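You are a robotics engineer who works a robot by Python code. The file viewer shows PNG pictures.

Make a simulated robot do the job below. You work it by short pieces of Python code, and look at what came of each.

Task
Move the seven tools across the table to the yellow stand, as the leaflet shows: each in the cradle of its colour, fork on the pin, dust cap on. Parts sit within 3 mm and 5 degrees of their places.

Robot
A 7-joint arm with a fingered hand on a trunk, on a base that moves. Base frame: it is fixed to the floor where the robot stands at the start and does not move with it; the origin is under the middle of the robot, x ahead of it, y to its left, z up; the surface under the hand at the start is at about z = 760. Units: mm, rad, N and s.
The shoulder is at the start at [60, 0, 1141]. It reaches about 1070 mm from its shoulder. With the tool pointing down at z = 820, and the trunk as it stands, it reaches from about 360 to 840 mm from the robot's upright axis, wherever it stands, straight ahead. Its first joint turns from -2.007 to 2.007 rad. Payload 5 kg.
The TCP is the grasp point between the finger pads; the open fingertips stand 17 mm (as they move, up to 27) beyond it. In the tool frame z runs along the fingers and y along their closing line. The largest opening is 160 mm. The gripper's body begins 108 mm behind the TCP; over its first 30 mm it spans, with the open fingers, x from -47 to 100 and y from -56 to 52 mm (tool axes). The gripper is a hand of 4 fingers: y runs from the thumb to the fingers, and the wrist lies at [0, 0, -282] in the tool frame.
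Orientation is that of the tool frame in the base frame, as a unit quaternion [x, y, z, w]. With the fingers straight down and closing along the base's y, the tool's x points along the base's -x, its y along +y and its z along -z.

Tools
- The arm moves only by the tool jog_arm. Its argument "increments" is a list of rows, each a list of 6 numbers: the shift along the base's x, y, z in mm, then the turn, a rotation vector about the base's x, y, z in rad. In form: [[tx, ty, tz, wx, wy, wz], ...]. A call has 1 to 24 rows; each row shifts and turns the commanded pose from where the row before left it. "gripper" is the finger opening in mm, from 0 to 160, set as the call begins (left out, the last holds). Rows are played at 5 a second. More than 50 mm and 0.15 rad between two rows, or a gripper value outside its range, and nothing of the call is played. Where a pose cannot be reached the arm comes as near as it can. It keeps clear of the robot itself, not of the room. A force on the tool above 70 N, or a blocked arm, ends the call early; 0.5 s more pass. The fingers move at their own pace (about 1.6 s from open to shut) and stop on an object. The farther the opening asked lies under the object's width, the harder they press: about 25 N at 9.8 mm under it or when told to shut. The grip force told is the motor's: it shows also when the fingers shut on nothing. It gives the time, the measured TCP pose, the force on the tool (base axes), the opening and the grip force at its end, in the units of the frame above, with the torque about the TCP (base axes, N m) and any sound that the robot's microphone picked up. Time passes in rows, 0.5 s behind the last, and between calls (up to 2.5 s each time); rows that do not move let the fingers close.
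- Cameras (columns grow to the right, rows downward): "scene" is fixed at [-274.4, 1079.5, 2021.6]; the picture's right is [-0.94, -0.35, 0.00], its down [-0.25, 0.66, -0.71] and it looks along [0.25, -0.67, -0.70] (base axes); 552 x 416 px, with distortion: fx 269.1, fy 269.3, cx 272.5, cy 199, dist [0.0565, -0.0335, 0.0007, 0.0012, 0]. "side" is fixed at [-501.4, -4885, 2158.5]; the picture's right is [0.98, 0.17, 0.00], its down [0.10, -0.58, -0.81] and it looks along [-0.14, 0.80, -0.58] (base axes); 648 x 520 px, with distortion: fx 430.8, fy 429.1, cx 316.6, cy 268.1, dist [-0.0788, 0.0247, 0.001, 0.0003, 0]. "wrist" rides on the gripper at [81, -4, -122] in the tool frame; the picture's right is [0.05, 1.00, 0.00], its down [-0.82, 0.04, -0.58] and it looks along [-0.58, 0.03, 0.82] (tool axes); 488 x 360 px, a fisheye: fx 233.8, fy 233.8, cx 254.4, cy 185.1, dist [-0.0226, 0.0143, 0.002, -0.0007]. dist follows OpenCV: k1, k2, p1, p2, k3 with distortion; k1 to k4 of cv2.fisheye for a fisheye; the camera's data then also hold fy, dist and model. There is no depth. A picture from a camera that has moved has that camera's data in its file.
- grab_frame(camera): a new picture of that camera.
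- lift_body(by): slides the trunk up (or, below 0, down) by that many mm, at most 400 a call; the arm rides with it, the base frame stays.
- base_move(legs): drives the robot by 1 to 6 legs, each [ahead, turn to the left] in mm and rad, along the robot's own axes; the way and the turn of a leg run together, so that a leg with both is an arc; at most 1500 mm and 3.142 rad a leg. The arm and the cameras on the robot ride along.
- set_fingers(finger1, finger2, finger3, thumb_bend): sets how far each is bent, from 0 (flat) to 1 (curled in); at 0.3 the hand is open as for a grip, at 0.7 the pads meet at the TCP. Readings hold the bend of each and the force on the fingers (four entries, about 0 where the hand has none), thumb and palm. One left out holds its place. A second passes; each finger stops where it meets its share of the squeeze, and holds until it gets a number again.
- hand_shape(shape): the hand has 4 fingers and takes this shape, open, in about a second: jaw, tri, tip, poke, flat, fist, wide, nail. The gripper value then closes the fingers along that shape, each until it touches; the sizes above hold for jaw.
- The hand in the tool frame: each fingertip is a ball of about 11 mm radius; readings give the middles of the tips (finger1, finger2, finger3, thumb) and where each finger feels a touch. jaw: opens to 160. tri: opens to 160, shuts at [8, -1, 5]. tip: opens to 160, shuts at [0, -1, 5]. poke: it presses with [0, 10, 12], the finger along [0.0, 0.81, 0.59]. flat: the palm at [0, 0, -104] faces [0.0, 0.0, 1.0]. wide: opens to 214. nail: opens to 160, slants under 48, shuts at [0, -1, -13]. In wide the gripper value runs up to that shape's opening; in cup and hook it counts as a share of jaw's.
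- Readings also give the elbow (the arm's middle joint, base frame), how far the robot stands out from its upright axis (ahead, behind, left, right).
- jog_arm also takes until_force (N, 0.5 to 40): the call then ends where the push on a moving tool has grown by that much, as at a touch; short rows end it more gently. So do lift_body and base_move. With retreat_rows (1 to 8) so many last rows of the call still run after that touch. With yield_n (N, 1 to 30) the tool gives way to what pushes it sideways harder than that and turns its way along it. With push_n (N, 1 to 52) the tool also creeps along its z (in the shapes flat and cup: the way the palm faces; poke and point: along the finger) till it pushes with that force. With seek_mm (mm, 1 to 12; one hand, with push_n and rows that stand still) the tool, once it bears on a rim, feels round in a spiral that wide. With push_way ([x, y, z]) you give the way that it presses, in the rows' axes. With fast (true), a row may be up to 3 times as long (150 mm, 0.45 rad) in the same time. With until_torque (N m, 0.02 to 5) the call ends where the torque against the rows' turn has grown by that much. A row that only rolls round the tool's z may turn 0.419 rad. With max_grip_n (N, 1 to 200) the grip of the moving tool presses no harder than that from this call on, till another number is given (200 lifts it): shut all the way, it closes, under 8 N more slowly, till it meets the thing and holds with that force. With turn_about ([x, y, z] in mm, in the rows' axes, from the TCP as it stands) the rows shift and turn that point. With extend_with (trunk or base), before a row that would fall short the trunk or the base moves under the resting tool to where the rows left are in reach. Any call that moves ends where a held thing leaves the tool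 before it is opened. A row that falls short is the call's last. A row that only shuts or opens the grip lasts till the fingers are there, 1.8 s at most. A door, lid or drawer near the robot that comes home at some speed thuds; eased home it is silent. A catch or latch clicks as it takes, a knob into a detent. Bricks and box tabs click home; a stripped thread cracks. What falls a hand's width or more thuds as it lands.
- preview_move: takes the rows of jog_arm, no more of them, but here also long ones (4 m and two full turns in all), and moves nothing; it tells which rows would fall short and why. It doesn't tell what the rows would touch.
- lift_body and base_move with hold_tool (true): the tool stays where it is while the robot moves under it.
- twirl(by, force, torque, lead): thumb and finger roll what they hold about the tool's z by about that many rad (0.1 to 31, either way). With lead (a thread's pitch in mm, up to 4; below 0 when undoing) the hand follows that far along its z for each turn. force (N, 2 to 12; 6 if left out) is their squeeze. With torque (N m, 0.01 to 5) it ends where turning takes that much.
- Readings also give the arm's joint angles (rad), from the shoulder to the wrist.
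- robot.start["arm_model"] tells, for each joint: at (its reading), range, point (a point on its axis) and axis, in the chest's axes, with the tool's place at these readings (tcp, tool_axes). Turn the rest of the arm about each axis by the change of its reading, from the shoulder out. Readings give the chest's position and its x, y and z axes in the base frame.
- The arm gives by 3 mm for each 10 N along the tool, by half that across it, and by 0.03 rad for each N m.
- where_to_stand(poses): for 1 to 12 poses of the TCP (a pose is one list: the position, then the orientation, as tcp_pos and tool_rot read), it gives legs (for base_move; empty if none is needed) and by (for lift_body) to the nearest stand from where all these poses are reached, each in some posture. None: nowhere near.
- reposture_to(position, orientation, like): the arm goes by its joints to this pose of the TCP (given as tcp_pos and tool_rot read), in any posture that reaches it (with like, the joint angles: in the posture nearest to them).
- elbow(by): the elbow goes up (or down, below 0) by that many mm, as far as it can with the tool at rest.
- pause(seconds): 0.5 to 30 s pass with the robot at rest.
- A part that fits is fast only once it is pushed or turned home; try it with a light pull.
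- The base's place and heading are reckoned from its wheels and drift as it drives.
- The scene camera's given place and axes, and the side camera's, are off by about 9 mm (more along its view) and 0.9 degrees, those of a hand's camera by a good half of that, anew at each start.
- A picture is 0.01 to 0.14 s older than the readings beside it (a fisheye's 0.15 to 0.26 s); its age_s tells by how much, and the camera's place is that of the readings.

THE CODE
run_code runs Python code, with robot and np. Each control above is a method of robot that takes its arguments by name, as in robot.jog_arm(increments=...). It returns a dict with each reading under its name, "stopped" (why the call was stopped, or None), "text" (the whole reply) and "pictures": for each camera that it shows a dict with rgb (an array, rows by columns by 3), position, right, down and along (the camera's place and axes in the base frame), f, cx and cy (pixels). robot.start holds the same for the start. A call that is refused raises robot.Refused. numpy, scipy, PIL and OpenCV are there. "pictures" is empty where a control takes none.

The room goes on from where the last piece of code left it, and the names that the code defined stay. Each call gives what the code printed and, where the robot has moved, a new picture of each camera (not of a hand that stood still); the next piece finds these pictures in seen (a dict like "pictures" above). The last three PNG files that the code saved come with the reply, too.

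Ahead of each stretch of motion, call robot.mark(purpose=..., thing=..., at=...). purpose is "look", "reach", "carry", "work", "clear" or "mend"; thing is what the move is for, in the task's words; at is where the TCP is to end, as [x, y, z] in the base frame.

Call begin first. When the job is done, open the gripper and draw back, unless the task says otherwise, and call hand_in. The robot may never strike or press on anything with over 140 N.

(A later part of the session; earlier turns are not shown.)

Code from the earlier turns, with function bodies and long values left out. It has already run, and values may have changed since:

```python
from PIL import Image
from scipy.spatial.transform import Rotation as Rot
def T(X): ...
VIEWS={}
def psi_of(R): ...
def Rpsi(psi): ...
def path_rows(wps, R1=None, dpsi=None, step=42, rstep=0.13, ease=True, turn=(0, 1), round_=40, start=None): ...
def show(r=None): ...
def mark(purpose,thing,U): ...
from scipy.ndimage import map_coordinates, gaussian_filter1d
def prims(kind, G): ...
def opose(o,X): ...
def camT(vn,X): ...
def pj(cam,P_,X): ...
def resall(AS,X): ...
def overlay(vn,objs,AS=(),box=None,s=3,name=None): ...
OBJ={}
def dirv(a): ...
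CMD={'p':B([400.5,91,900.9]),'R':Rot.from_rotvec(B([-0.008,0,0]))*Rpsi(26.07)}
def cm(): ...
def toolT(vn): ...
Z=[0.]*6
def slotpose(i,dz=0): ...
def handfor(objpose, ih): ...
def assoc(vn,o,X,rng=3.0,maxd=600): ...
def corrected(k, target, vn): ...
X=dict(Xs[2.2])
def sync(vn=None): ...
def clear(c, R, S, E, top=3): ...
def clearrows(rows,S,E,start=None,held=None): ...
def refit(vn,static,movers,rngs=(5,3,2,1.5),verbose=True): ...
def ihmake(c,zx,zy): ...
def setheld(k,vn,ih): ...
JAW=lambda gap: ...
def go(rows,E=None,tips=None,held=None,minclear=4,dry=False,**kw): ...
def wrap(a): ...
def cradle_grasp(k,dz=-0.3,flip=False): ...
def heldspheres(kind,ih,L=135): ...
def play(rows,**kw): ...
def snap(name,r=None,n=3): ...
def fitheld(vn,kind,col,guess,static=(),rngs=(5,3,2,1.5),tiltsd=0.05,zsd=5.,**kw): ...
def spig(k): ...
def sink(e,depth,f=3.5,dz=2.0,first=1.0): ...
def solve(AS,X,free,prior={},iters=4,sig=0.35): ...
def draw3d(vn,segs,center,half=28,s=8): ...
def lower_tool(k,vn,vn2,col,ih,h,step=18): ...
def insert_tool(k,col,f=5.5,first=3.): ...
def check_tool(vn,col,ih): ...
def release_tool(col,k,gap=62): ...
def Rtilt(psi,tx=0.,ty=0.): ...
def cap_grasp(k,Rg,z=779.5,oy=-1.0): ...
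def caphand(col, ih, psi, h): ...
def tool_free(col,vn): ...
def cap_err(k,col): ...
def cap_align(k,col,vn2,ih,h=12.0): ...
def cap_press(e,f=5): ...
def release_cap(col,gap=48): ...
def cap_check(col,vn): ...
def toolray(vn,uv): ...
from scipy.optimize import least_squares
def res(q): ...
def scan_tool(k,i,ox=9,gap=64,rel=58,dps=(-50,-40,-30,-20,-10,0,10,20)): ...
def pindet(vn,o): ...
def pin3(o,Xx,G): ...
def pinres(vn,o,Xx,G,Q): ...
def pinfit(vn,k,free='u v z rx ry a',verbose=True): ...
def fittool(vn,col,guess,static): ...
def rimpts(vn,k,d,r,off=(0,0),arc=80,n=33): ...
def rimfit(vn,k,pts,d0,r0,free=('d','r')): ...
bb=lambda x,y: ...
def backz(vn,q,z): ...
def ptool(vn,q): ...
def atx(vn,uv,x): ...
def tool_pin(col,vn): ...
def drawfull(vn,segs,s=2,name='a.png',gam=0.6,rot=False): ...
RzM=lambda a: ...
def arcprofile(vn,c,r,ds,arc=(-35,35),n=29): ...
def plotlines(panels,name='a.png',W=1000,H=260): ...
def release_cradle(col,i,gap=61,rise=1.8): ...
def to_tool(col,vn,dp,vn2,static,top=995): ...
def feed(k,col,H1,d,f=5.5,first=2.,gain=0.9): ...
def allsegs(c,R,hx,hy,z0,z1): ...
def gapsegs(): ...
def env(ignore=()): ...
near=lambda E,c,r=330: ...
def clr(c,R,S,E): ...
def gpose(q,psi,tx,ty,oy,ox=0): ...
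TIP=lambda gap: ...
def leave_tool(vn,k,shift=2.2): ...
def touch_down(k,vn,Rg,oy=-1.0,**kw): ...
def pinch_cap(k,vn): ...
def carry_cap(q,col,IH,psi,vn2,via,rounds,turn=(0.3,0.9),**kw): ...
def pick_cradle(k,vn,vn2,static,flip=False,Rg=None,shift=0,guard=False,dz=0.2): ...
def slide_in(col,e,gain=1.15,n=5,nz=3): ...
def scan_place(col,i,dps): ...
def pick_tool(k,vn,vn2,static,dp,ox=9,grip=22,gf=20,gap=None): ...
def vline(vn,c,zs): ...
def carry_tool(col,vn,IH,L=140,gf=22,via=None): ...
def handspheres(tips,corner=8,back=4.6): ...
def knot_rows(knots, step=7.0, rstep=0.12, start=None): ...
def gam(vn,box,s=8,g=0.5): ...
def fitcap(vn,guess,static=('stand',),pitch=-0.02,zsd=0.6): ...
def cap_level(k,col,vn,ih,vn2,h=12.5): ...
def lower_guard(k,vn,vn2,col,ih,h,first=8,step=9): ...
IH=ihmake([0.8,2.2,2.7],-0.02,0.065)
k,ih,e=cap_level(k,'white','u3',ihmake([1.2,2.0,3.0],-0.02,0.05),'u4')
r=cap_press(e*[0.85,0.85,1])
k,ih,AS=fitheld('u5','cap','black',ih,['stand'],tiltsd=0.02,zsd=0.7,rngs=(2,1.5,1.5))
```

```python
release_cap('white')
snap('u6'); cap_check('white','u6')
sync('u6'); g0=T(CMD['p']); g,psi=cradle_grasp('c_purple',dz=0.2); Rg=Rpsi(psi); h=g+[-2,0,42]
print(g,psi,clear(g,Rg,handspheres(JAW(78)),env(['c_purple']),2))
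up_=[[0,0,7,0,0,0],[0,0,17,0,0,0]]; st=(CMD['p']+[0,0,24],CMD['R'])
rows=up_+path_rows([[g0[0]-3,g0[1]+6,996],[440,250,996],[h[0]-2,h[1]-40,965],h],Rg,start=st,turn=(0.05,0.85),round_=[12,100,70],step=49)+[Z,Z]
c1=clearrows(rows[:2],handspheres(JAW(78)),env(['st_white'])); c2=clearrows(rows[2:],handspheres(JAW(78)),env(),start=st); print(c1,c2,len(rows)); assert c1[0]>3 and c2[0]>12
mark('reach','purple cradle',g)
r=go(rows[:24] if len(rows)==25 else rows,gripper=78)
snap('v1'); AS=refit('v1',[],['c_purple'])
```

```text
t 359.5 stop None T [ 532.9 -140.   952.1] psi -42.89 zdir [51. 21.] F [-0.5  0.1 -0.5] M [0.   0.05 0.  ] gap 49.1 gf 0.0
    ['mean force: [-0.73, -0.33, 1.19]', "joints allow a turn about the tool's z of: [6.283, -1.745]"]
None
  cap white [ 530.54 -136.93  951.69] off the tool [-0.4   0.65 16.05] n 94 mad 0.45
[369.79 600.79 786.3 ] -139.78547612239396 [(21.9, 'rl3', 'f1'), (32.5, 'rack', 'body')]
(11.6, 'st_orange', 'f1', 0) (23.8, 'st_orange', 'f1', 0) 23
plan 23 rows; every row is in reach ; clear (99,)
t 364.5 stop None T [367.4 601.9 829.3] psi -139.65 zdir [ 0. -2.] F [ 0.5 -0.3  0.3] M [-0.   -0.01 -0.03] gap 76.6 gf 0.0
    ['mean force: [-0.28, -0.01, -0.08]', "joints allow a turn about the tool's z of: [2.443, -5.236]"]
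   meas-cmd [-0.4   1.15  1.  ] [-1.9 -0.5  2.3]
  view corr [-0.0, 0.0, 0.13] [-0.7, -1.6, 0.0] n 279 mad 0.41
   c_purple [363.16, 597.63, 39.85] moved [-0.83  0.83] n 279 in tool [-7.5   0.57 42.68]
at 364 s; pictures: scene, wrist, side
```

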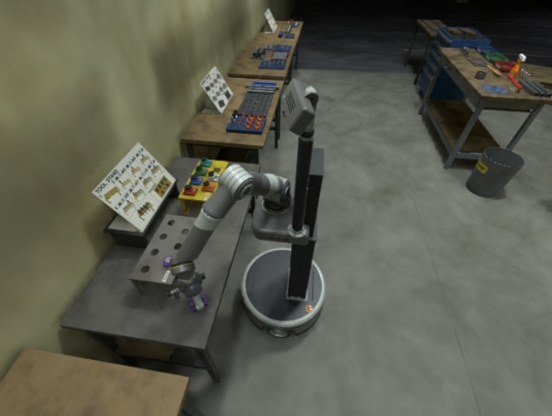

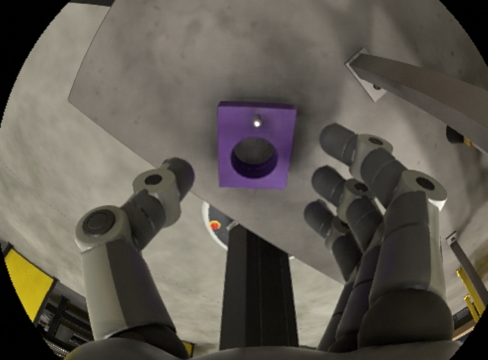

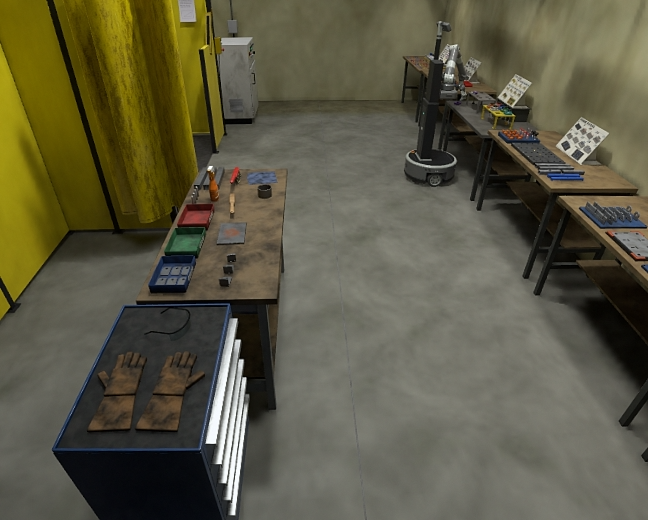

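```python
k,IH,AS=pick_cradle('c_purple','v1','v2',[])
sync('v2g'); g0=T(CMD['p']); hp,hR=handfor(slotpose(6,X['cH']+10),IH); print(hp,psi_of(hR),Rot.from_matrix(IH[1]@np.diag([1,-1,-1])).as_rotvec())
up_=[[0,0,9,0,0,0],[0,0,26,0,0,0]]; st=(CMD['p']+[0,0,35],CMD['R'])
rows=up_+path_rows([[g0[0],g0[1]-12,870],[g0[0]+35,g0[1]-200,1002],[hp[0],hp[1],1002],hp],hR,start=st,turn=(0.04,0.9),round_=[40,100,28],step=49.7,rstep=0.145)+[Z,Z]
go(rows,env(),held=heldspheres('cradle',IH),dry=True); print(np.round(rows,2))
```

```text
t 365.7 stop None T [368.6 599.3 787.2] psi -140.16 zdir [ 1. -6.] F [0.8 0.5 0.2] M [ 0.01 -0.    0.  ] gap 76.6 gf 0.0
    ["joints allow a turn about the tool's z of: [2.443, -5.236]"]
   meas-cmd [-0.39 -2.24  0.9 ] [-5.8 -1.5 -0.3]
  view corr [0.0, 0.0, 1.47] [-0.7, -1.8, -0.0] n 283 mad 0.32
   c_purple [365.54, 598.04, 39.88] moved [2.39 0.41] n 283 in tool [-5.78 -1.6   1.19]
t 367.0 stop None T [368.8 599.2 787.5] psi -140.16 zdir [ 1. -4.] F [ 0.1 -0.   0.2] M [-0.04 -0.02  0.  ] gap 53.1 gf 16.1
    ['mean force: [-0.1, 0.02, 0.01]', 'touch: [[29.6, 29.1, 6.0], [0.1, 29.1, 6.1], [-29.7, 28.6, 5.9], [-0.3, -29.7, 3.5]]', "joints allow a turn about the tool's z of: [2.443, -5.236]"]
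[[30.3, 37.1, 6.1], [-0.5, 37.0, 7.0], [-29.5, 38.1, 6.0], [0.2, -38.9, 4.2]] [4.7, 5.0, 4.9, 0.1, 14.4, 0.1]
  held [366.31, 596.21, 786.21, 39.49] tilt 17.9 11.3 sd [0.09 0.06 0.16 3.79 3.05 0.11] n 234 mad 0.33 in tool [-6.39  0.32 -0.02] [-3.7 24.9] yaw 0.48
  loose [366.31, 596.21, 786.22, 39.49] tilt 18.1 11.4 n 236 mad 0.33 spigot [366.02 596.67 760.68]
[ 525.34 -230.46  936.81] 1.077916066990624 [0.03 0.   0.01]
plan 26 rows; every row is in reach ; clear (9.4, 'st_white', 'f2', 23)
[[  0.     0.     9.     0.     0.     0.  ]
 [  0.     0.    26.     0.     0.     0.  ]
 [  1.48  -6.33  23.05   0.     0.     0.  ]
 [  8.78 -24.67  38.79   0.     0.     0.1 ]
 [ 14.19 -35.23  27.53   0.    -0.     0.14]
 [ 14.5  -35.81  26.67   0.    -0.     0.14]
 [ 14.84 -36.64  25.28   0.    -0.     0.14]
 [ 16.02 -39.46  19.63   0.    -0.     0.14]
 [ 16.97 -41.71  13.06   0.    -0.     0.14]
 [ 17.55 -43.06   6.16   0.    -0.     0.14]
 [ 17.74 -43.45   0.64   0.    -0.     0.14]
 [ 17.75 -43.46   0.     0.    -0.     0.14]
 [ 17.75 -43.46   0.     0.    -0.     0.14]
 [ 17.75 -43.46   0.     0.    -0.     0.14]
 [ 17.75 -43.46   0.     0.    -0.     0.14]
 [ 17.75 -43.46   0.     0.    -0.     0.14]
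 [ 17.75 -43.46   0.     0.    -0.     0.14]
 [ 17.75 -43.46   0.     0.    -0.     0.14]
 [ 17.75 -43.46   0.     0.    -0.     0.14]
 [ 17.75 -43.46   0.     0.    -0.     0.14]
 [ 17.75 -43.46   0.     0.    -0.     0.14]
 [ 16.25 -39.81 -12.89   0.    -0.     0.01]
 [  1.13  -2.76 -35.52   0.     0.     0.  ]
 [  0.     0.   -16.77   0.     0.     0.  ]
 [  0.     0.     0.     0.     0.     0.  ]
 [  0.     0.     0.     0.     0.     0.  ]]
at 367 s; pictures: scene, wrist, side
```

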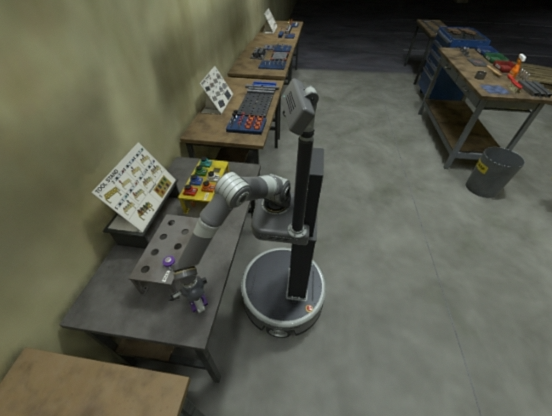

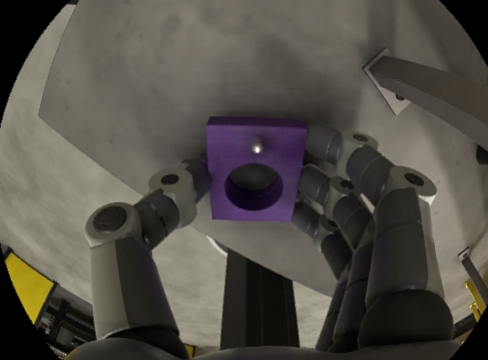

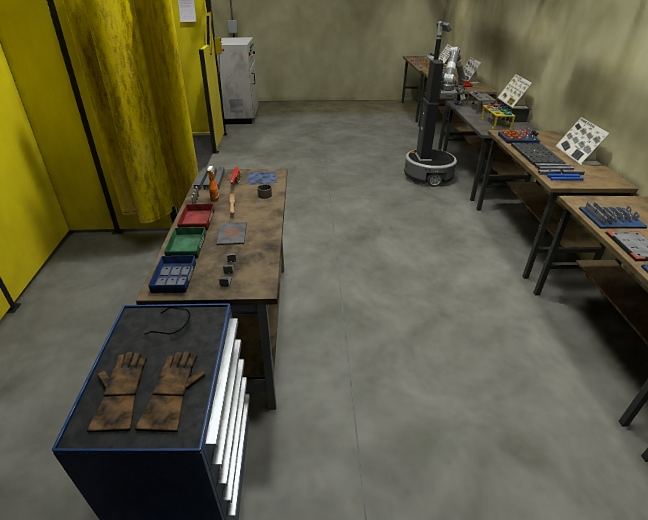

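```python
mark('carry','purple cradle',hp-[0,0,20])
r=go(rows,env(),held=heldspheres('cradle',IH))
snap('v3'); k,IH,AS=fitheld('v3','cradle','purple',IH,['stand'])
print(spig(k)-slotpose(6)[0], wrap(X[k+'.a']-180-X['stand.a']))
overlay('v3',[OBJ['stand'],OBJ[k]],AS,s=3,name='a.png')
```

```text
plan 26 rows; every row is in reach ; clear (9.4, 'st_white', 'f2', 23)
t 373.0 stop None T [ 523.7 -232.3  936.3] psi 0.79 zdir [ 4. 22.] F [-0.9  0.5 -1.1] M [ 0.04 -0.02  0.01] gap 53.1 gf 16.1
    ['mean force: [-0.05, 0.0, -0.52]', 'touch: [[30.6, 29.0, 5.5], [-0.5, 28.3, 5.7], [-30.4, 28.5, 5.2], [0.3, -28.9, 4.6]]']
   meas-cmd [-1.64 -1.82 -0.51] [-3.4 -0.6 -5.1]
  view corr [0.06, -0.5, -0.15] [-0.8, 0.3, 0.4] n 31 mad 0.07
  held [530.34, -230.35, 936.16, -178.85] tilt 9.6 -8.1 sd [0.1  0.04 0.16 3.75 2.5  0.11] n 184 mad 0.17 in tool [-6.4   0.42 -0.24] [ 6.6 12.1] yaw -0.19
  loose [530.35, -230.36, 936.14, -178.89] tilt 8.9 -8.9 n 217 mad 0.20 spigot [ 530.58 -230.13  910.6 ]
[-1.15 -0.11  9.28] 0.5094332943749009
at 373 s; pictures: scene, wrist, side, a.png
```

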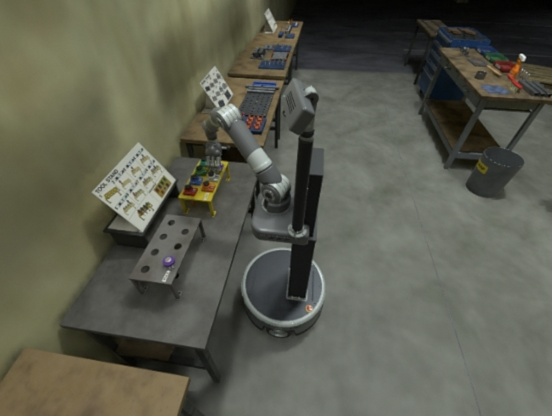

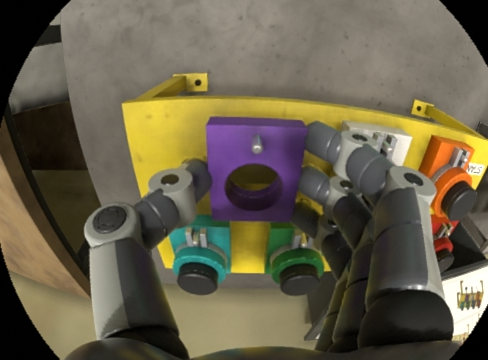

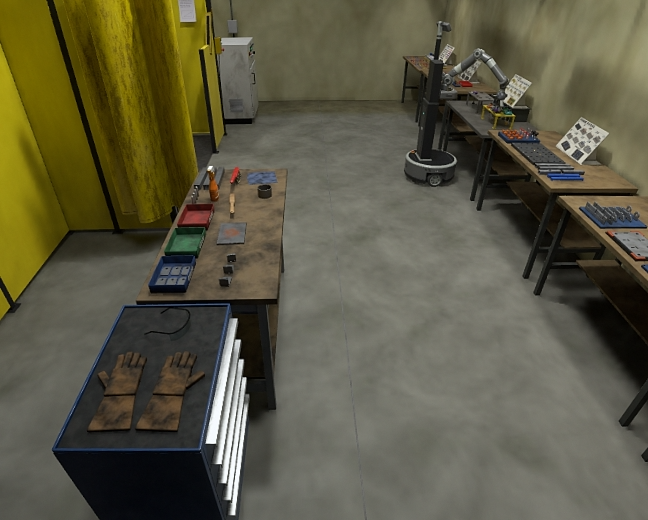

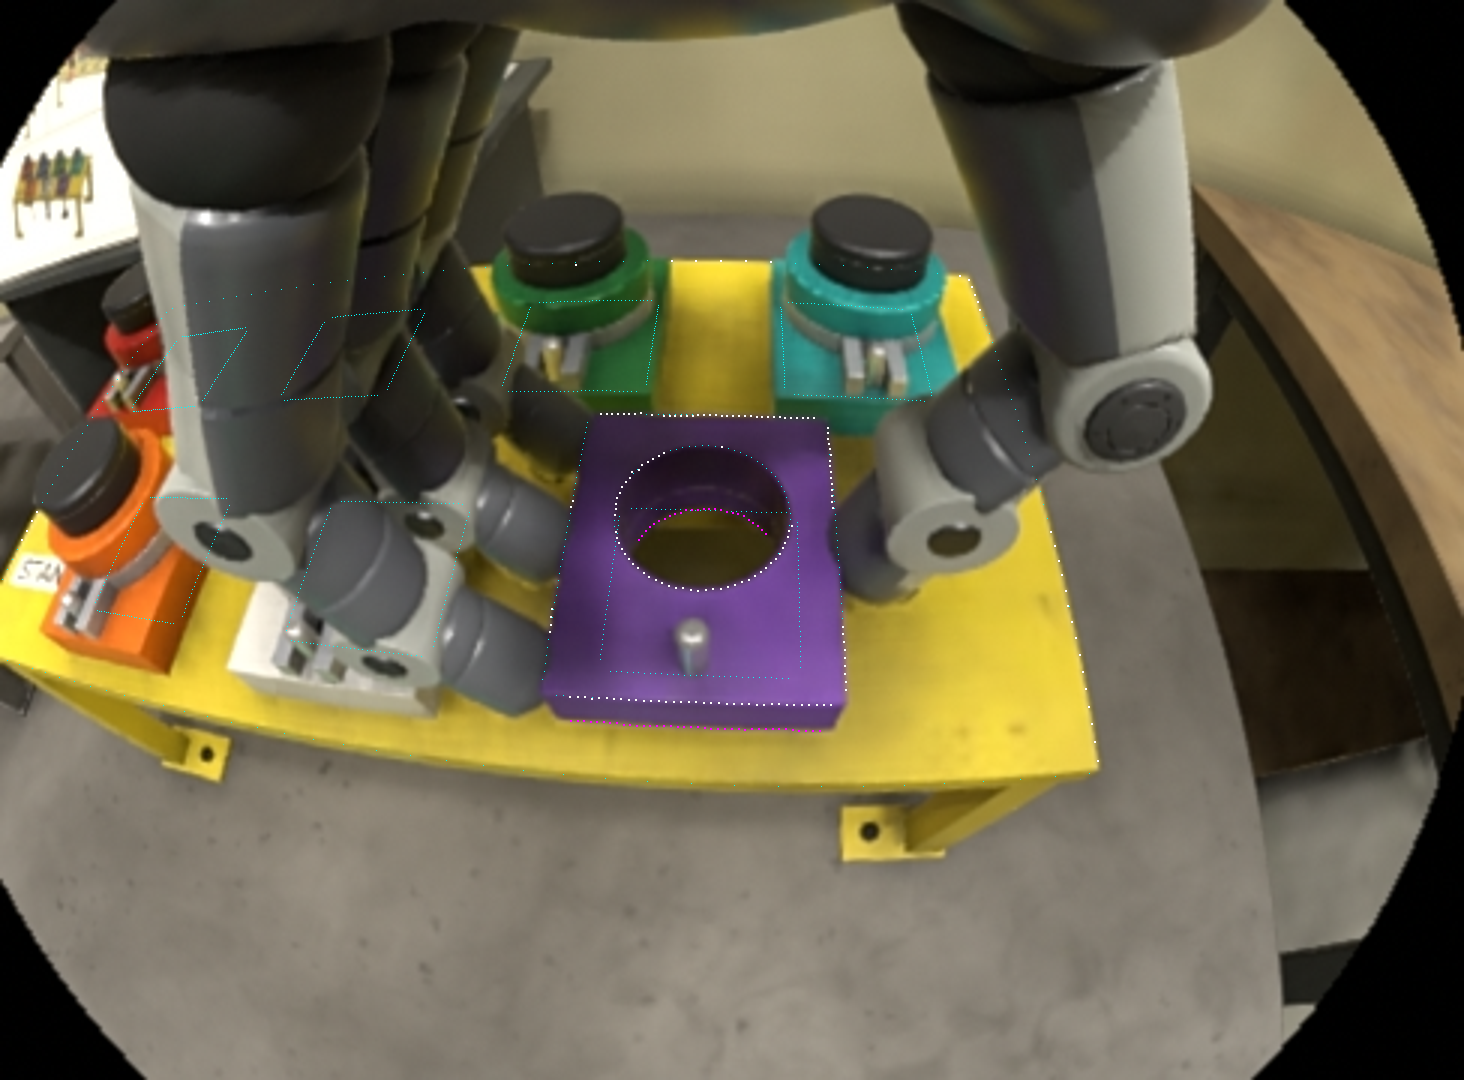

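```python
overlay('v3',[OBJ['stand'],OBJ[k]],AS,box=(110,75,330,150),s=6,name='a.png')
k,IH,AS=fitheld('v3','cradle','purple',IH,['stand'],rngs=(7,5,3,2,1.5))
print([(a['ip'],a['lev'],len(a['w']),np.unique(a['side']).tolist()) for a in AS if a['o']['name']=='stand'])
overlay('v3',[OBJ['stand'],OBJ[k]],AS,box=(110,75,330,150),s=6,name='b.png')
print(OBJ['stand'],prims('stand',X)[0])
```

```text
view corr [0.06, -0.5, -0.15] [-0.8, 0.3, 0.4] n 31 mad 0.07
  held [530.34, -230.35, 936.16, -178.85] tilt 9.7 -8.1 sd [0.1  0.04 0.16 3.75 2.5  0.11] n 184 mad 0.17 in tool [-6.4   0.42 -0.24] [ 6.7 12. ] yaw -0.19
  loose [530.35, -230.36, 936.14, -178.89] tilt 8.9 -8.9 n 217 mad 0.20 spigot [ 530.58 -230.13  910.6 ]
[(7, 0, 31, [0, 2, 3])]
{'name': 'stand', 'kind': 'stand', 'col': 'yellow'} ('rect', (np.float64(-24.52836308871987), np.float64(24.52836308871987), np.float64(-24.52836308871987), np.float64(24.52836308871987)), 0, np.float64(-10.063053632468087), 1, None, 1)
at 373 s; pictures: a.png, b.png
```

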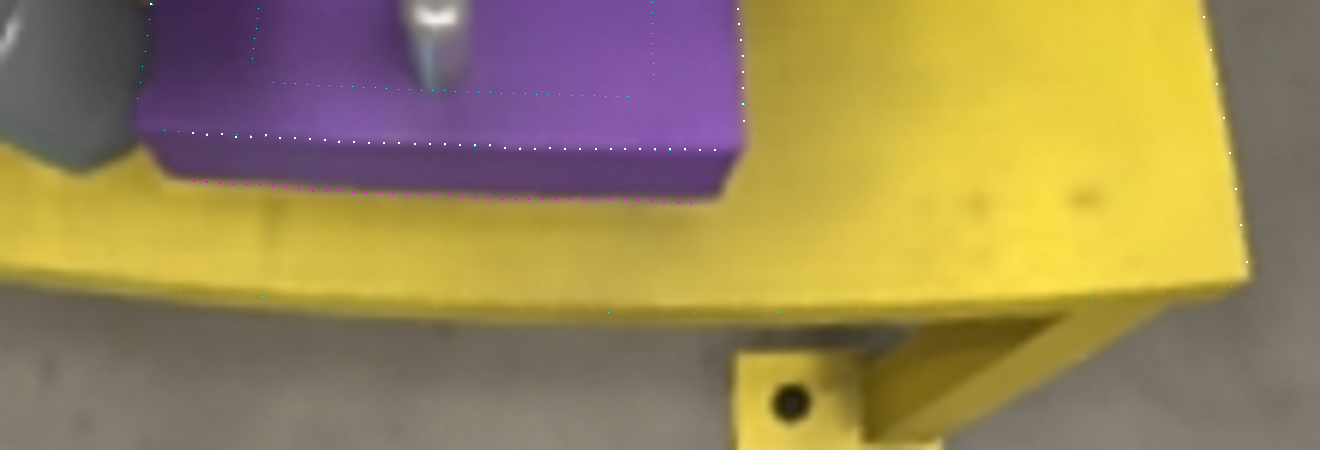

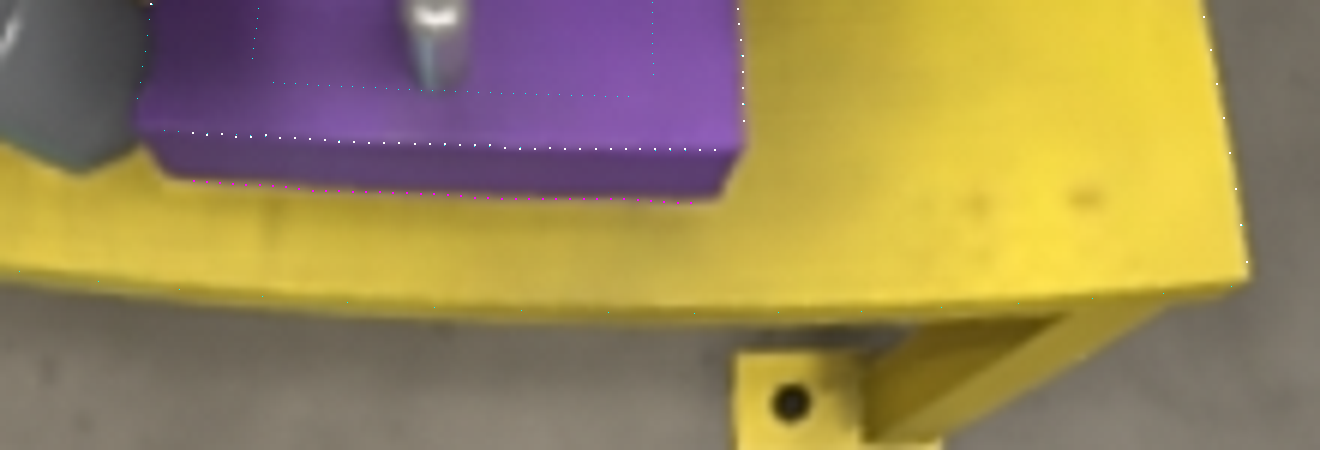

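```python
def standpt(x,y,z):
    c,R=opose(OBJ['stand'],X); return c+R@np.array([x,y,z])
print(opose(OBJ['stand'],X)[0],np.round(opose(OBJ['stand'],X)[1],3),[standpt(X['s0'],X['s2'],0),standpt(X['s1'],X['s3'],0)])
def edgeobs(vn,a,b,n,rng=2.5,minc=25):
    p=VIEWS[vn]; im=p['rgb'].astype(float); f=(im[...,0]+im[...,1])/2-im[...,2]; cam=camT(vn,X); P_=np.linspace(a,b,n); d=(b-a)/np.linalg.norm(b-a)
    uv=pj(cam,P_,X); t=pj(cam,P_+d,X)-uv; t/=np.linalg.norm(t,axis=1)[:,None]; nn=np.c_[-t[:,1],t[:,0]]; ss=np.arange(-rng-2,rng+2.01,0.1); out=[]
    for i in range(n):
        if not(8<uv[i,0]<480 and 8<uv[i,1]<352): continue
        pr=np.mean([map_coordinates(f,[uv[i,1]+nn[i,1]*ss+t[i,1]*o,uv[i,0]+nn[i,0]*ss+t[i,0]*o],order=1) for o in(-1,0,1)],0)
        lo,hi=pr[:6].mean(),pr[-6:].mean()
        if abs(hi-lo)<minc or min(hi,lo)>25: continue
        gr=np.abs(gaussian_filter1d(pr,5,order=1)); j=20+gr[20:-20].argmax()
        if j in(20,len(ss)-21): continue
        out.append((P_[i],uv[i]+nn[i]*ss[j],nn[i]))
    return out
def edgeres(vn,ob,Xx=None):
    Xx=Xx or X; uv=pj(camT(vn,Xx),np.array([o[0] for o in ob]),Xx); return np.array([(o[1]-u)@o[2] for o,u in zip(ob,uv)])
sT=X['sT']
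for vn in('m3','m4','m5','q3','q4','q5','q7','v3'):
    v0=toolT(vn)[0][1]-X['stand.v']; ob=edgeobs(vn,standpt(X['s0'],max(v0-70,-330),-sT),standpt(X['s0'],min(v0+70,48),-sT),40); e_=edgeres(vn,ob)
    ob2=edgeobs(vn,standpt(X['s0']+5,X['s2'],0),standpt(X['s0']+65,X['s2'],0),20); e2=edgeres(vn,ob2) if ob2 else [0]
    print(vn,len(ob),'front %.2f sd %.2f'%(np.median(e_),e_.std()),'side',len(ob2),'%.2f'%np.median(e2))
```

```text
[625.02   5.62 901.33] [[ 1.   -0.01  0.  ]
 [ 0.01  1.    0.  ]
 [ 0.    0.    1.  ]] [array([ 481.21, -331.42,  901.33]), array([676.09,  59.71, 901.33])]
m3 28 front 0.30 sd 0.18 side 11 0.50
m4 28 front 0.30 sd 0.18 side 5 0.60
m5 28 front 0.35 sd 0.26 side 4 0.25
q3 40 front 0.40 sd 0.19 side 20 -0.05
q4 40 front 0.50 sd 0.12 side 20 -0.00
q5 40 front 0.30 sd 0.09 side 20 0.60
q7 40 front 0.35 sd 0.12 side 20 0.50
v3 29 front 1.50 sd 0.22 side 20 0.10
at 373 s; pictures: none, as the robot has not moved
```

```python
def regstand(vn,extra=()):
    fr=[vn+'.'+s for s in('x','y','z','rx','ry','rz')]; sdp=np.array([1.0,1.0,0.9,0.0015,0.0015,0.0015]); v0=toolT(vn)[0][1]-X['stand.v']
    for s in fr: X.setdefault(s,0.)
    for it in range(3):
        AS=assoc(vn,OBJ['stand'],X,2.0)
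        ob=edgeobs(vn,standpt(X['s0'],max(v0-90,-330),-sT),standpt(X['s0'],min(v0+90,48),-sT),50)
        def f(x):
            Y=dict(X); Y.update(zip(fr,x)); out=[x/sdp]
            if AS: out.append(np.concatenate(resall(AS,Y))/0.35)
            if ob: out.append((edgeres(vn,ob,Y)-0.35)/0.45)
            return np.concatenate(out)
        s=least_squares(f,[X[q] for q in fr],x_scale=sdp,loss='soft_l1'); X.update(zip(fr,s.x))
    print('  reg',np.round(s.x[:3],2),np.round(s.x[3:]*1000,1),'front',len(ob),'%.2f'%(np.median(edgeres(vn,ob)) if ob else 0),'other',sum(len(a['w']) for a in AS))
regstand('v3'); setheld(k,'v3',IH); print(spig(k)-slotpose(6)[0], wrap(X[k+'.a']-180-X['stand.a']))
# direct check: the window's back edge seen through the cradle's hole
c=slotpose(6)[0]; Rs=opose(OBJ['stand'],X)[1]; w=X['sW']/2
segs=[(c+Rs@[w,-14,z],c+Rs@[w,14,z]) for z in(0,-sT)]
Image.fromarray(draw3d('v3',segs,c+[w,0,0],half=32,s=12)).save('a.png')
```

```text
reg [-1.1  -0.14  0.1 ] [-2.  -1.1  1.5] front 35 0.39 other 40
[-2.12  0.17  9.64] 0.5740551486280197
at 373 s; pictures: a.png
```

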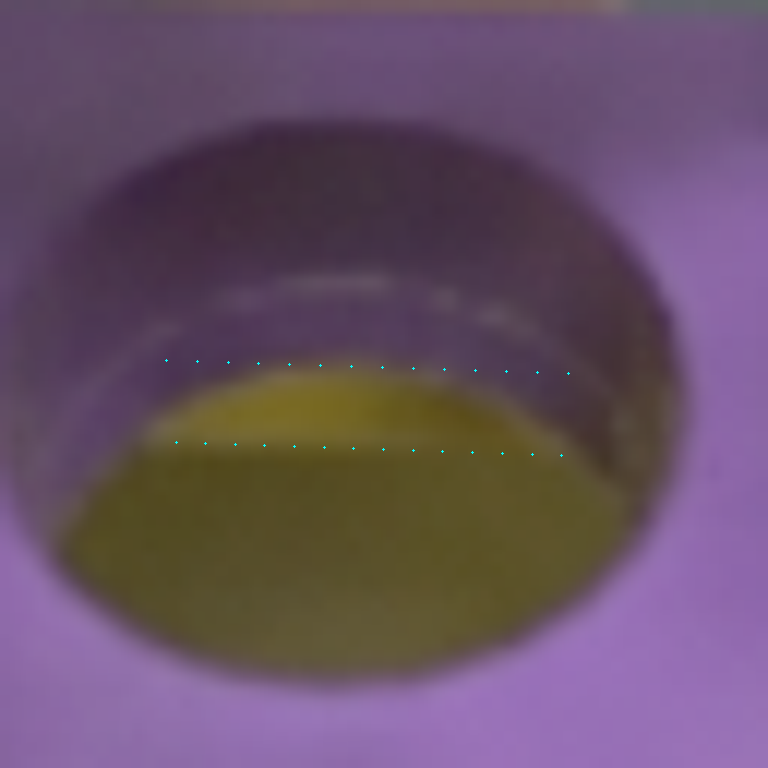

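```python
def held_cradle(vn,col,i,ih):
    snap(vn); k,ih,AS=fitheld(vn,'cradle',col,ih,['stand']); regstand(vn); setheld(k,vn,ih); e=spig(k)-slotpose(i)[0]
    print('  error',e,'yaw %.2f'%wrap(X[k+'.a']-180-X['stand.a']),'axis',np.round(opose(OBJ[k],X)[1][:2,2]*1000)); return k,ih,e
sync('v3'); tp,tR=corrected(k,slotpose(6,X['cH']+2.8),'v3')
r=play(path_rows([tp],tR,start=cm(),step=3,ease=False)+[Z,Z]); show()
k,IH,e=held_cradle('v4','purple',6,IH)
```

```text
t 374.0 stop None T [ 526.6 -232.4  930.3] psi 0.44 zdir [-6. 19.] F [ 0.2 -0.1 -0.7] M [-0.03 -0.01  0.  ] gap 53.1 gf 15.6
    ['mean force: [-0.47, -0.28, -0.59]', 'touch: [[30.5, 29.4, 6.0], [0.5, 28.9, 6.5], [-30.0, 28.6, 6.3], [0.2, -29.3, 3.9]]', "joints allow a turn about the tool's z of: [6.283, -0.873]"]
  view corr [-0.46, -0.98, -0.17] [-0.7, 0.9, -0.1] n 29 mad 0.07
  held [532.67, -231.12, 929.64, -179.41] tilt 5.7 -1.3 sd [0.09 0.04 0.15 3.65 2.45 0.1 ] n 222 mad 0.17 in tool [-6.48  0.38 -0.09] [ 8.1 13.3] yaw -0.09
  loose [532.62, -231.12, 929.71, -179.44] tilt 5.2 -0.5 n 238 mad 0.18 spigot [ 532.64 -230.99  904.17]
  reg [-1.69 -0.67  0.07] [-1.4 -0.2  0.3] front 35 0.41 other 36
  error [-0.17 -0.73  3.17] yaw -0.02 axis [-2. -4.]
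at 374 s; pictures: scene, wrist, side
```

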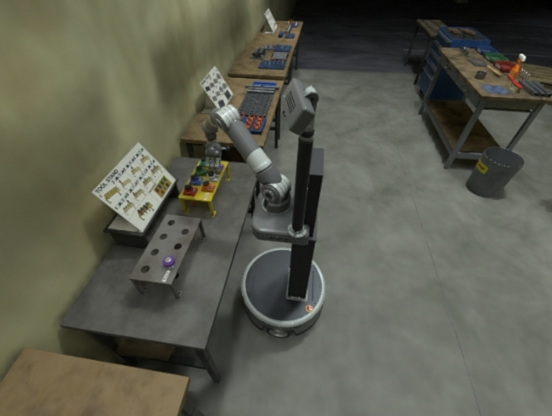

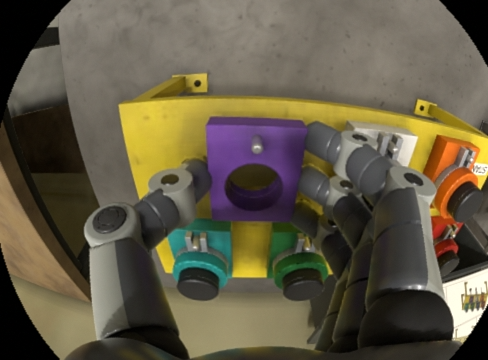

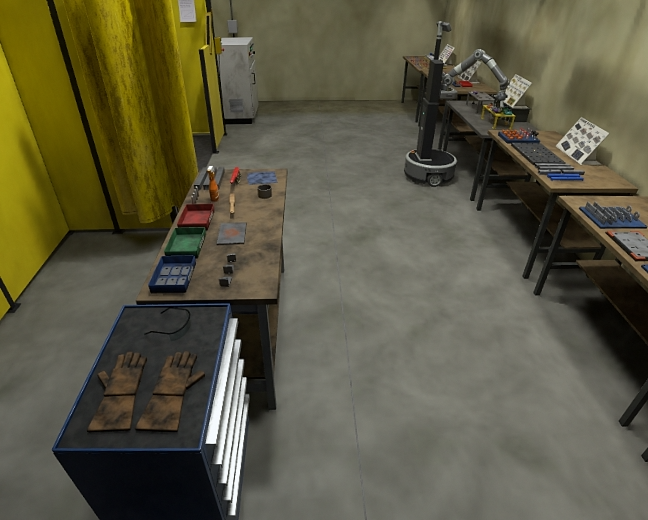

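```python
r=sink(e+[0.1,-0.15,0],e[2]+5.6,first=0.5)
k,IH,e=held_cradle('v5','purple',6,IH)
```

```text
t 375.6 stop None T [ 527.  -231.6  921.2] psi 0.44 zdir [-6. 19.] F [-0.4  0.8 -1.8] M [ 0.01 -0.01 -0.03] gap 53.1 gf 16.3
    ['touch: [[28.8, 28.8, 6.3], [-0.2, 28.7, 6.2], [-30.2, 29.1, 6.3], [0.1, -28.7, 4.2]]', "joints allow a turn about the tool's z of: [6.283, -0.873]"]
[4.9, 5.1, 4.9, 0.1, 14.9, 0.0] [[28.8, 28.8, 6.3], [-0.2, 28.7, 6.2], [-30.2, 29.1, 6.3], [0.1, -28.7, 4.2]]
  view corr [-1.7, -0.16, 0.59] [0.1, 0.7, 0.3] n 42 mad 0.12
  held [532.37, -230.23, 921.36, -179.5] tilt 7.2 -4.5 sd [0.11 0.04 0.18 3.54 2.62 0.1 ] n 208 mad 0.16 in tool [-6.61  0.35  0.12] [10.7 12.9] yaw -0.08
  loose [532.27, -230.22, 921.51, -179.54] tilt 6.9 -2.6 n 241 mad 0.17 spigot [ 532.34 -230.05  895.97]
  reg [-1.83 -0.08  0.75] [0.1 0.9 0.5] front 34 0.40 other 42
  error [ 0.46  0.07 -5.21] yaw -0.13 axis [-2. -7.]
at 376 s; pictures: scene, wrist, side
```

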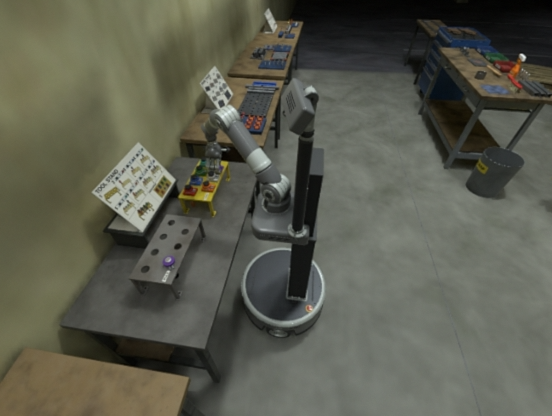

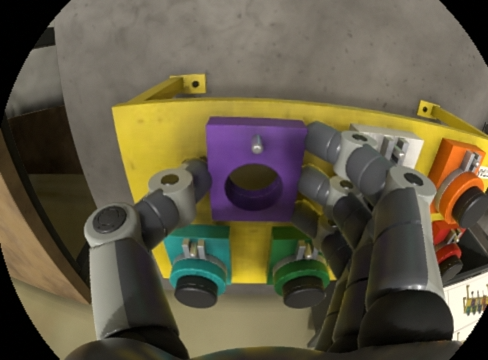

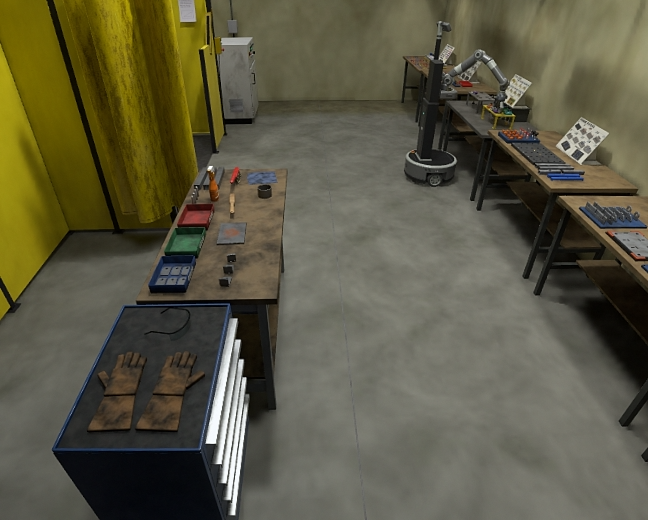

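```python
release_cradle('purple',6,gap=61,rise=1.2)
snap('v6'); refit('v6',['stand'],[],verbose=False); regstand('v6')
kk='s_purple'; o=OBJ[kk]; X.setdefault(kk+'.rx',0.); X.setdefault(kk+'.ry',0.); c=slotpose(6,X['cT'])[0]
for rg in(4,3,2,1.5):
    AS1=assoc('v6',o,X,rg); sd,r_=solve(AS1,X,[kk+'.'+s for s in['u','v','z','a']],{},2)
print('seated',opose(o,X)[0]-c,'yaw %.2f'%wrap(X[kk+'.a']-180-X['stand.a']),'mad %.2f'%(np.median(np.abs(r_))*1.48))
assert abs(X[kk+'.z']-c[2])<1.5
X[kk+'.z']=c[2]
for rg in(2,1.5):
    AS1=assoc('v6',o,X,rg); sd,r_=solve(AS1,X,[kk+'.'+s for s in['u','v','a']],{},2)
print('flat',opose(o,X)[0]-c)
scan_place('purple',6,(-50,-45,-40,-35))
dp=-43
AS=to_tool('purple','v6',dp,'w1',[])
```

```text
t 376.7 stop None T [ 526.2 -231.6  923.3] psi 0.44 zdir [-6. 19.] F [ 0.   0.1 -1. ] M [-0.02  0.02 -0.02] gap 59.5 gf 0.1
    ['mean force: [-0.25, -0.05, 0.01]', "joints allow a turn about the tool's z of: [6.283, -0.873]"]
None [0.1, 0.0, 0.1, 0.1, 0.1, 0.0]
  reg [-1.46 -0.48  0.09] [-0.1  0.4 -1. ] front 35 0.30 other 46
seated [ 0.35 -0.58 -0.27] yaw -0.00 mad 0.22
flat [ 0.18 -0.59  0.  ]
-50 [(10.5, 's_teal', 'f3')] [(6.8, 's_teal', 'f3')]
-45 [(9.5, 's_teal', 'f3')] [(10.3, 's_teal', 'f3')]
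-40 [(9.1, 's_teal', 'f3')] [(8.1, 's_green', 'f3')]
-35 [(9.7, 's_teal', 'f3')] [(5.0, 's_green', 'f3')]
(23.4, 't_purple', 'f2', 16)
plan 22 rows; every row is in reach ; clear (99,)
t 381.4 stop None T [525.6 484.7 973.6] psi -91.68 zdir [-6. -2.] F [-0.2  0.2 -0.1] M [ 0.    0.01 -0.01] gap 60.1 gf 0.2
    ['mean force: [0.23, 0.24, -0.41]', "joints allow a turn about the tool's z of: [4.363, -3.84]"]
   meas-cmd [ 1.14 -2.75  1.09] [-2.2  5.9 -5.5]
  view corr [0.0, 0.0, 0.08] [0.9, 0.8, -0.0] n 149 mad 0.58
   t_purple [524.04, 497.11, 130.81] moved [-0.12  0.61] n 149 in tool [ 9.98 -3.05 37.64]
at 381 s; pictures: scene, wrist, side
```

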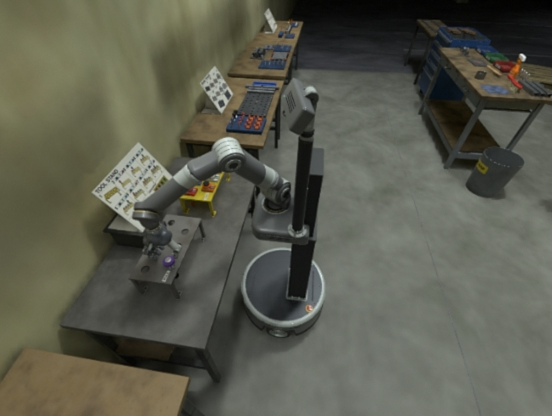

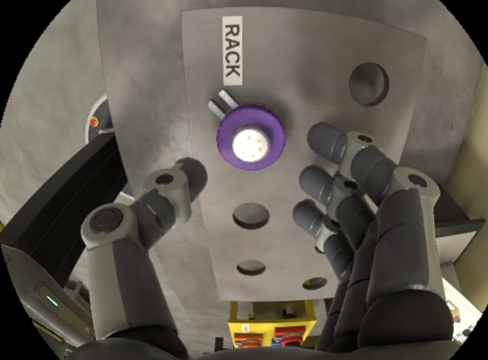

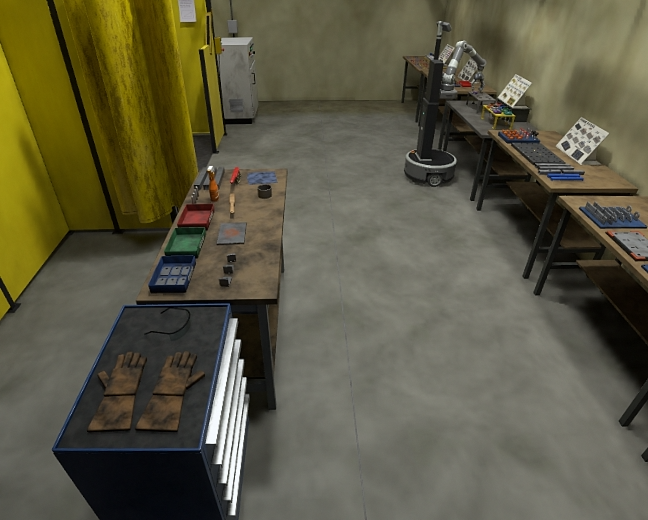

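```python
import inspect
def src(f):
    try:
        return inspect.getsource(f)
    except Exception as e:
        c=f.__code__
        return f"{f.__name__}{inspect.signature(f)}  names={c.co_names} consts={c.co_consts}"
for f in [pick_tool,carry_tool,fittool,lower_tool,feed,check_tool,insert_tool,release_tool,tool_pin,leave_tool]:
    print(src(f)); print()
```

```text
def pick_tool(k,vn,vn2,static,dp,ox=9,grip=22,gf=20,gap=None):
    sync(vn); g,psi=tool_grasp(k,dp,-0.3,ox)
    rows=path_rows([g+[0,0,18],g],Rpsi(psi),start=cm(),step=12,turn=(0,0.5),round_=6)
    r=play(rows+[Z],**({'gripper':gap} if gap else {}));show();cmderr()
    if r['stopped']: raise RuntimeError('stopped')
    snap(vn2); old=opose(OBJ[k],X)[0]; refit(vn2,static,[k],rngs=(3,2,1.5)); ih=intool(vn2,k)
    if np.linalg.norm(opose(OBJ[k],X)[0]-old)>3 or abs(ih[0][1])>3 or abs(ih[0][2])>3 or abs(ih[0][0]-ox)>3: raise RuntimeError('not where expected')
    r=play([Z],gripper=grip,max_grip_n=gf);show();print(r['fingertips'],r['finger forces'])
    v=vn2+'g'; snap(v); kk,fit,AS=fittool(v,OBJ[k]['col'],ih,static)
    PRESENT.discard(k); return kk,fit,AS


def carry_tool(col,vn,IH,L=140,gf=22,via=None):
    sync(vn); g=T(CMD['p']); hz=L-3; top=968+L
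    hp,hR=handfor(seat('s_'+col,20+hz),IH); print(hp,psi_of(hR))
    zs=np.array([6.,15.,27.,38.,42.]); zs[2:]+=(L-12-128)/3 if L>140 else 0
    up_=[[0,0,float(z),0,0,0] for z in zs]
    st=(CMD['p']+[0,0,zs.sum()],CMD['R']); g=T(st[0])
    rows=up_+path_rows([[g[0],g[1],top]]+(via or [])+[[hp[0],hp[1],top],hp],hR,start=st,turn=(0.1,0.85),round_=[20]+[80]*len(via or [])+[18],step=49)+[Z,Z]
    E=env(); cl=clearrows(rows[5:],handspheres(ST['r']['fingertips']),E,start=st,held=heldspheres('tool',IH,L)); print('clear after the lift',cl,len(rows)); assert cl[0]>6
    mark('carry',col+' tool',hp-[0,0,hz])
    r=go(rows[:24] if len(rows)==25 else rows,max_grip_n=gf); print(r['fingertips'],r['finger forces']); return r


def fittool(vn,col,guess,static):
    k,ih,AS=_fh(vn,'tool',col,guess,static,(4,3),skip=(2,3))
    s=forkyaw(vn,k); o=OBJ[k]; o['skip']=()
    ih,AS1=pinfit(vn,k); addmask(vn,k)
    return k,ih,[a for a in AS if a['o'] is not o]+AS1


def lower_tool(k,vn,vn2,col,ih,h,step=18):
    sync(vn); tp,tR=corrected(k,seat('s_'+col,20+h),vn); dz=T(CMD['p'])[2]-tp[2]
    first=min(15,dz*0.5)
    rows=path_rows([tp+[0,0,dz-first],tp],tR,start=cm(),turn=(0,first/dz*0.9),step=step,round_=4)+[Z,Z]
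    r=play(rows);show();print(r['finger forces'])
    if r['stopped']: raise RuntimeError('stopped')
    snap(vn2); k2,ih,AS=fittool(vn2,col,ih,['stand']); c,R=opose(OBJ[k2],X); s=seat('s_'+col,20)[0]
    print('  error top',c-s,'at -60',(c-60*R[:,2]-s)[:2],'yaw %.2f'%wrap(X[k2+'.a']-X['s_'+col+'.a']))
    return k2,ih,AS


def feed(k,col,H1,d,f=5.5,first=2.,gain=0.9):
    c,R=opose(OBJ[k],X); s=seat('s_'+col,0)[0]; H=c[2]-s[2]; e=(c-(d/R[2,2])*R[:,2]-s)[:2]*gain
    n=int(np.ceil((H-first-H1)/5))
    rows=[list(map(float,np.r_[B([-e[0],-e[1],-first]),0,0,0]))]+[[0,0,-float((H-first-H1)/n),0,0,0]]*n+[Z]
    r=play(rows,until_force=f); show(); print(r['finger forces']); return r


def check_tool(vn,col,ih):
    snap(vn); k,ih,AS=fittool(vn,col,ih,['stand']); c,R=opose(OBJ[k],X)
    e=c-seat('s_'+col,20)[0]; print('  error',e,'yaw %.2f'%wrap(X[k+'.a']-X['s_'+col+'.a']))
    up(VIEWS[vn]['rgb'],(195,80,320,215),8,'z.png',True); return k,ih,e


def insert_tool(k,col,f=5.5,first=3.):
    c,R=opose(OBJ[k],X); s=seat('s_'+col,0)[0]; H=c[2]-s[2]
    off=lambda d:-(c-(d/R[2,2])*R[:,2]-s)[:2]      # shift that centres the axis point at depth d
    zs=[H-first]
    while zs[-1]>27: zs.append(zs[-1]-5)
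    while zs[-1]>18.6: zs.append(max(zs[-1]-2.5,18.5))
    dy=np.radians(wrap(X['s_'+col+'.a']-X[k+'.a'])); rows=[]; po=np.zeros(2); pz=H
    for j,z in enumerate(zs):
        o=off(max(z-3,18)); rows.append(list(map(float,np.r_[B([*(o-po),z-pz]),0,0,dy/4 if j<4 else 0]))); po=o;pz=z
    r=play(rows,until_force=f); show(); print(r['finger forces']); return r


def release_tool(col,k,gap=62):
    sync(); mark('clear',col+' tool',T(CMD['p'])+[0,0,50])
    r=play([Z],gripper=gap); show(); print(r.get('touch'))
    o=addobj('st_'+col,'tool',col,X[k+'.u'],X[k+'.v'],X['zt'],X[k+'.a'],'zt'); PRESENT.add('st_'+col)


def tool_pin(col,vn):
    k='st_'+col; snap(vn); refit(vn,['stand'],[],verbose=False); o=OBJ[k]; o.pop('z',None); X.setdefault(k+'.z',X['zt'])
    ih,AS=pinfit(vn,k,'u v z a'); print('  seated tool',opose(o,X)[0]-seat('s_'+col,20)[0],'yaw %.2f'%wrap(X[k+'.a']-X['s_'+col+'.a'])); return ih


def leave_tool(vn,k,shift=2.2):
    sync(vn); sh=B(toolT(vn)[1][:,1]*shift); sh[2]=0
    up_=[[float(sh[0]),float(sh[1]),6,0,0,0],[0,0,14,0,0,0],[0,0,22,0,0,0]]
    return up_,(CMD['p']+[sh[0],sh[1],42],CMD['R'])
at 381 s; pictures: none, as the robot has not moved
```

```python
k,IH,AS=pick_tool('t_purple','w1','w2',[],dp,gap=66)
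print(IH)
overlay('w2g',[OBJ[k]],AS,box=(190,60,330,220),s=6,name='a.png')
```

```text
t 382.7 stop None T [522.9 487.4 934.3] psi -92.17 zdir [2. 1.] F [-0.4  0.4  1.6] M [-0.03 -0.03  0.01] gap 64.9 gf 0.1
    ['touch: [-, -, [-30.9, 43.0, 18.9], -]', "joints allow a turn about the tool's z of: [4.189, -3.84]"]
   meas-cmd [-1.32 -0.66 -2.41] [ 1.2 -1.6  0.4]
  view corr [0.0, 0.0, 2.51] [-0.4, -1.6, -0.0] n 154 mad 0.39
   t_purple [524.91, 496.37, 131.92] moved [ 0.87 -0.75] n 154 in tool [ 7.77  0.74 -0.79]
t 384.0 stop None T [522.3 488.7 934.2] psi -92.17 zdir [ 3. -0.] F [-2.  -1.1  0.5] M [-0.   -0.05 -0.04] gap 40.2 gf 19.7
    ['mean force: [-0.42, -0.06, 1.06]', 'touch: [[25.8, 22.1, 5.5], [0.9, 28.3, 8.9], -, [2.6, -22.2, 4.5]]', "joints allow a turn about the tool's z of: [4.189, -3.84]"]
[[29.6, 28.6, 5.6], [0.3, 34.1, 7.0], [-30.4, 21.2, 3.9], [-0.3, -32.3, 2.6]] [5.4, 11.4, 0.0, 0.1, 16.1, 0.0]
  held [525.24, 496.01, 935.29, 131.82] tilt -21.8 18.2 sd [0.07 0.18 0.29 6.38 7.55 1.5 ] n 103 mad 0.60 in tool [ 6.99  1.88 -0.65] [22.2 22. ] yaw -43.89
  pinfit [525.5  496.66 936.77] a 131.67 tilt -4.0 26.1 sd [0.05 0.17 0.24 0.   0.01 0.18] n 85 mad 0.20 pins 6 rms 0.12 in tool [ 7.65  2.12 -2.12] [ 4.7 30.5] yaw -43.72
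(array([ 7.65,  2.12, -2.12]), array([[ 0.72, -0.69,  0.  ],
       [-0.69, -0.72,  0.03],
       [-0.02, -0.03, -1.  ]]))
at 384 s; pictures: scene, wrist, side, a.png
```

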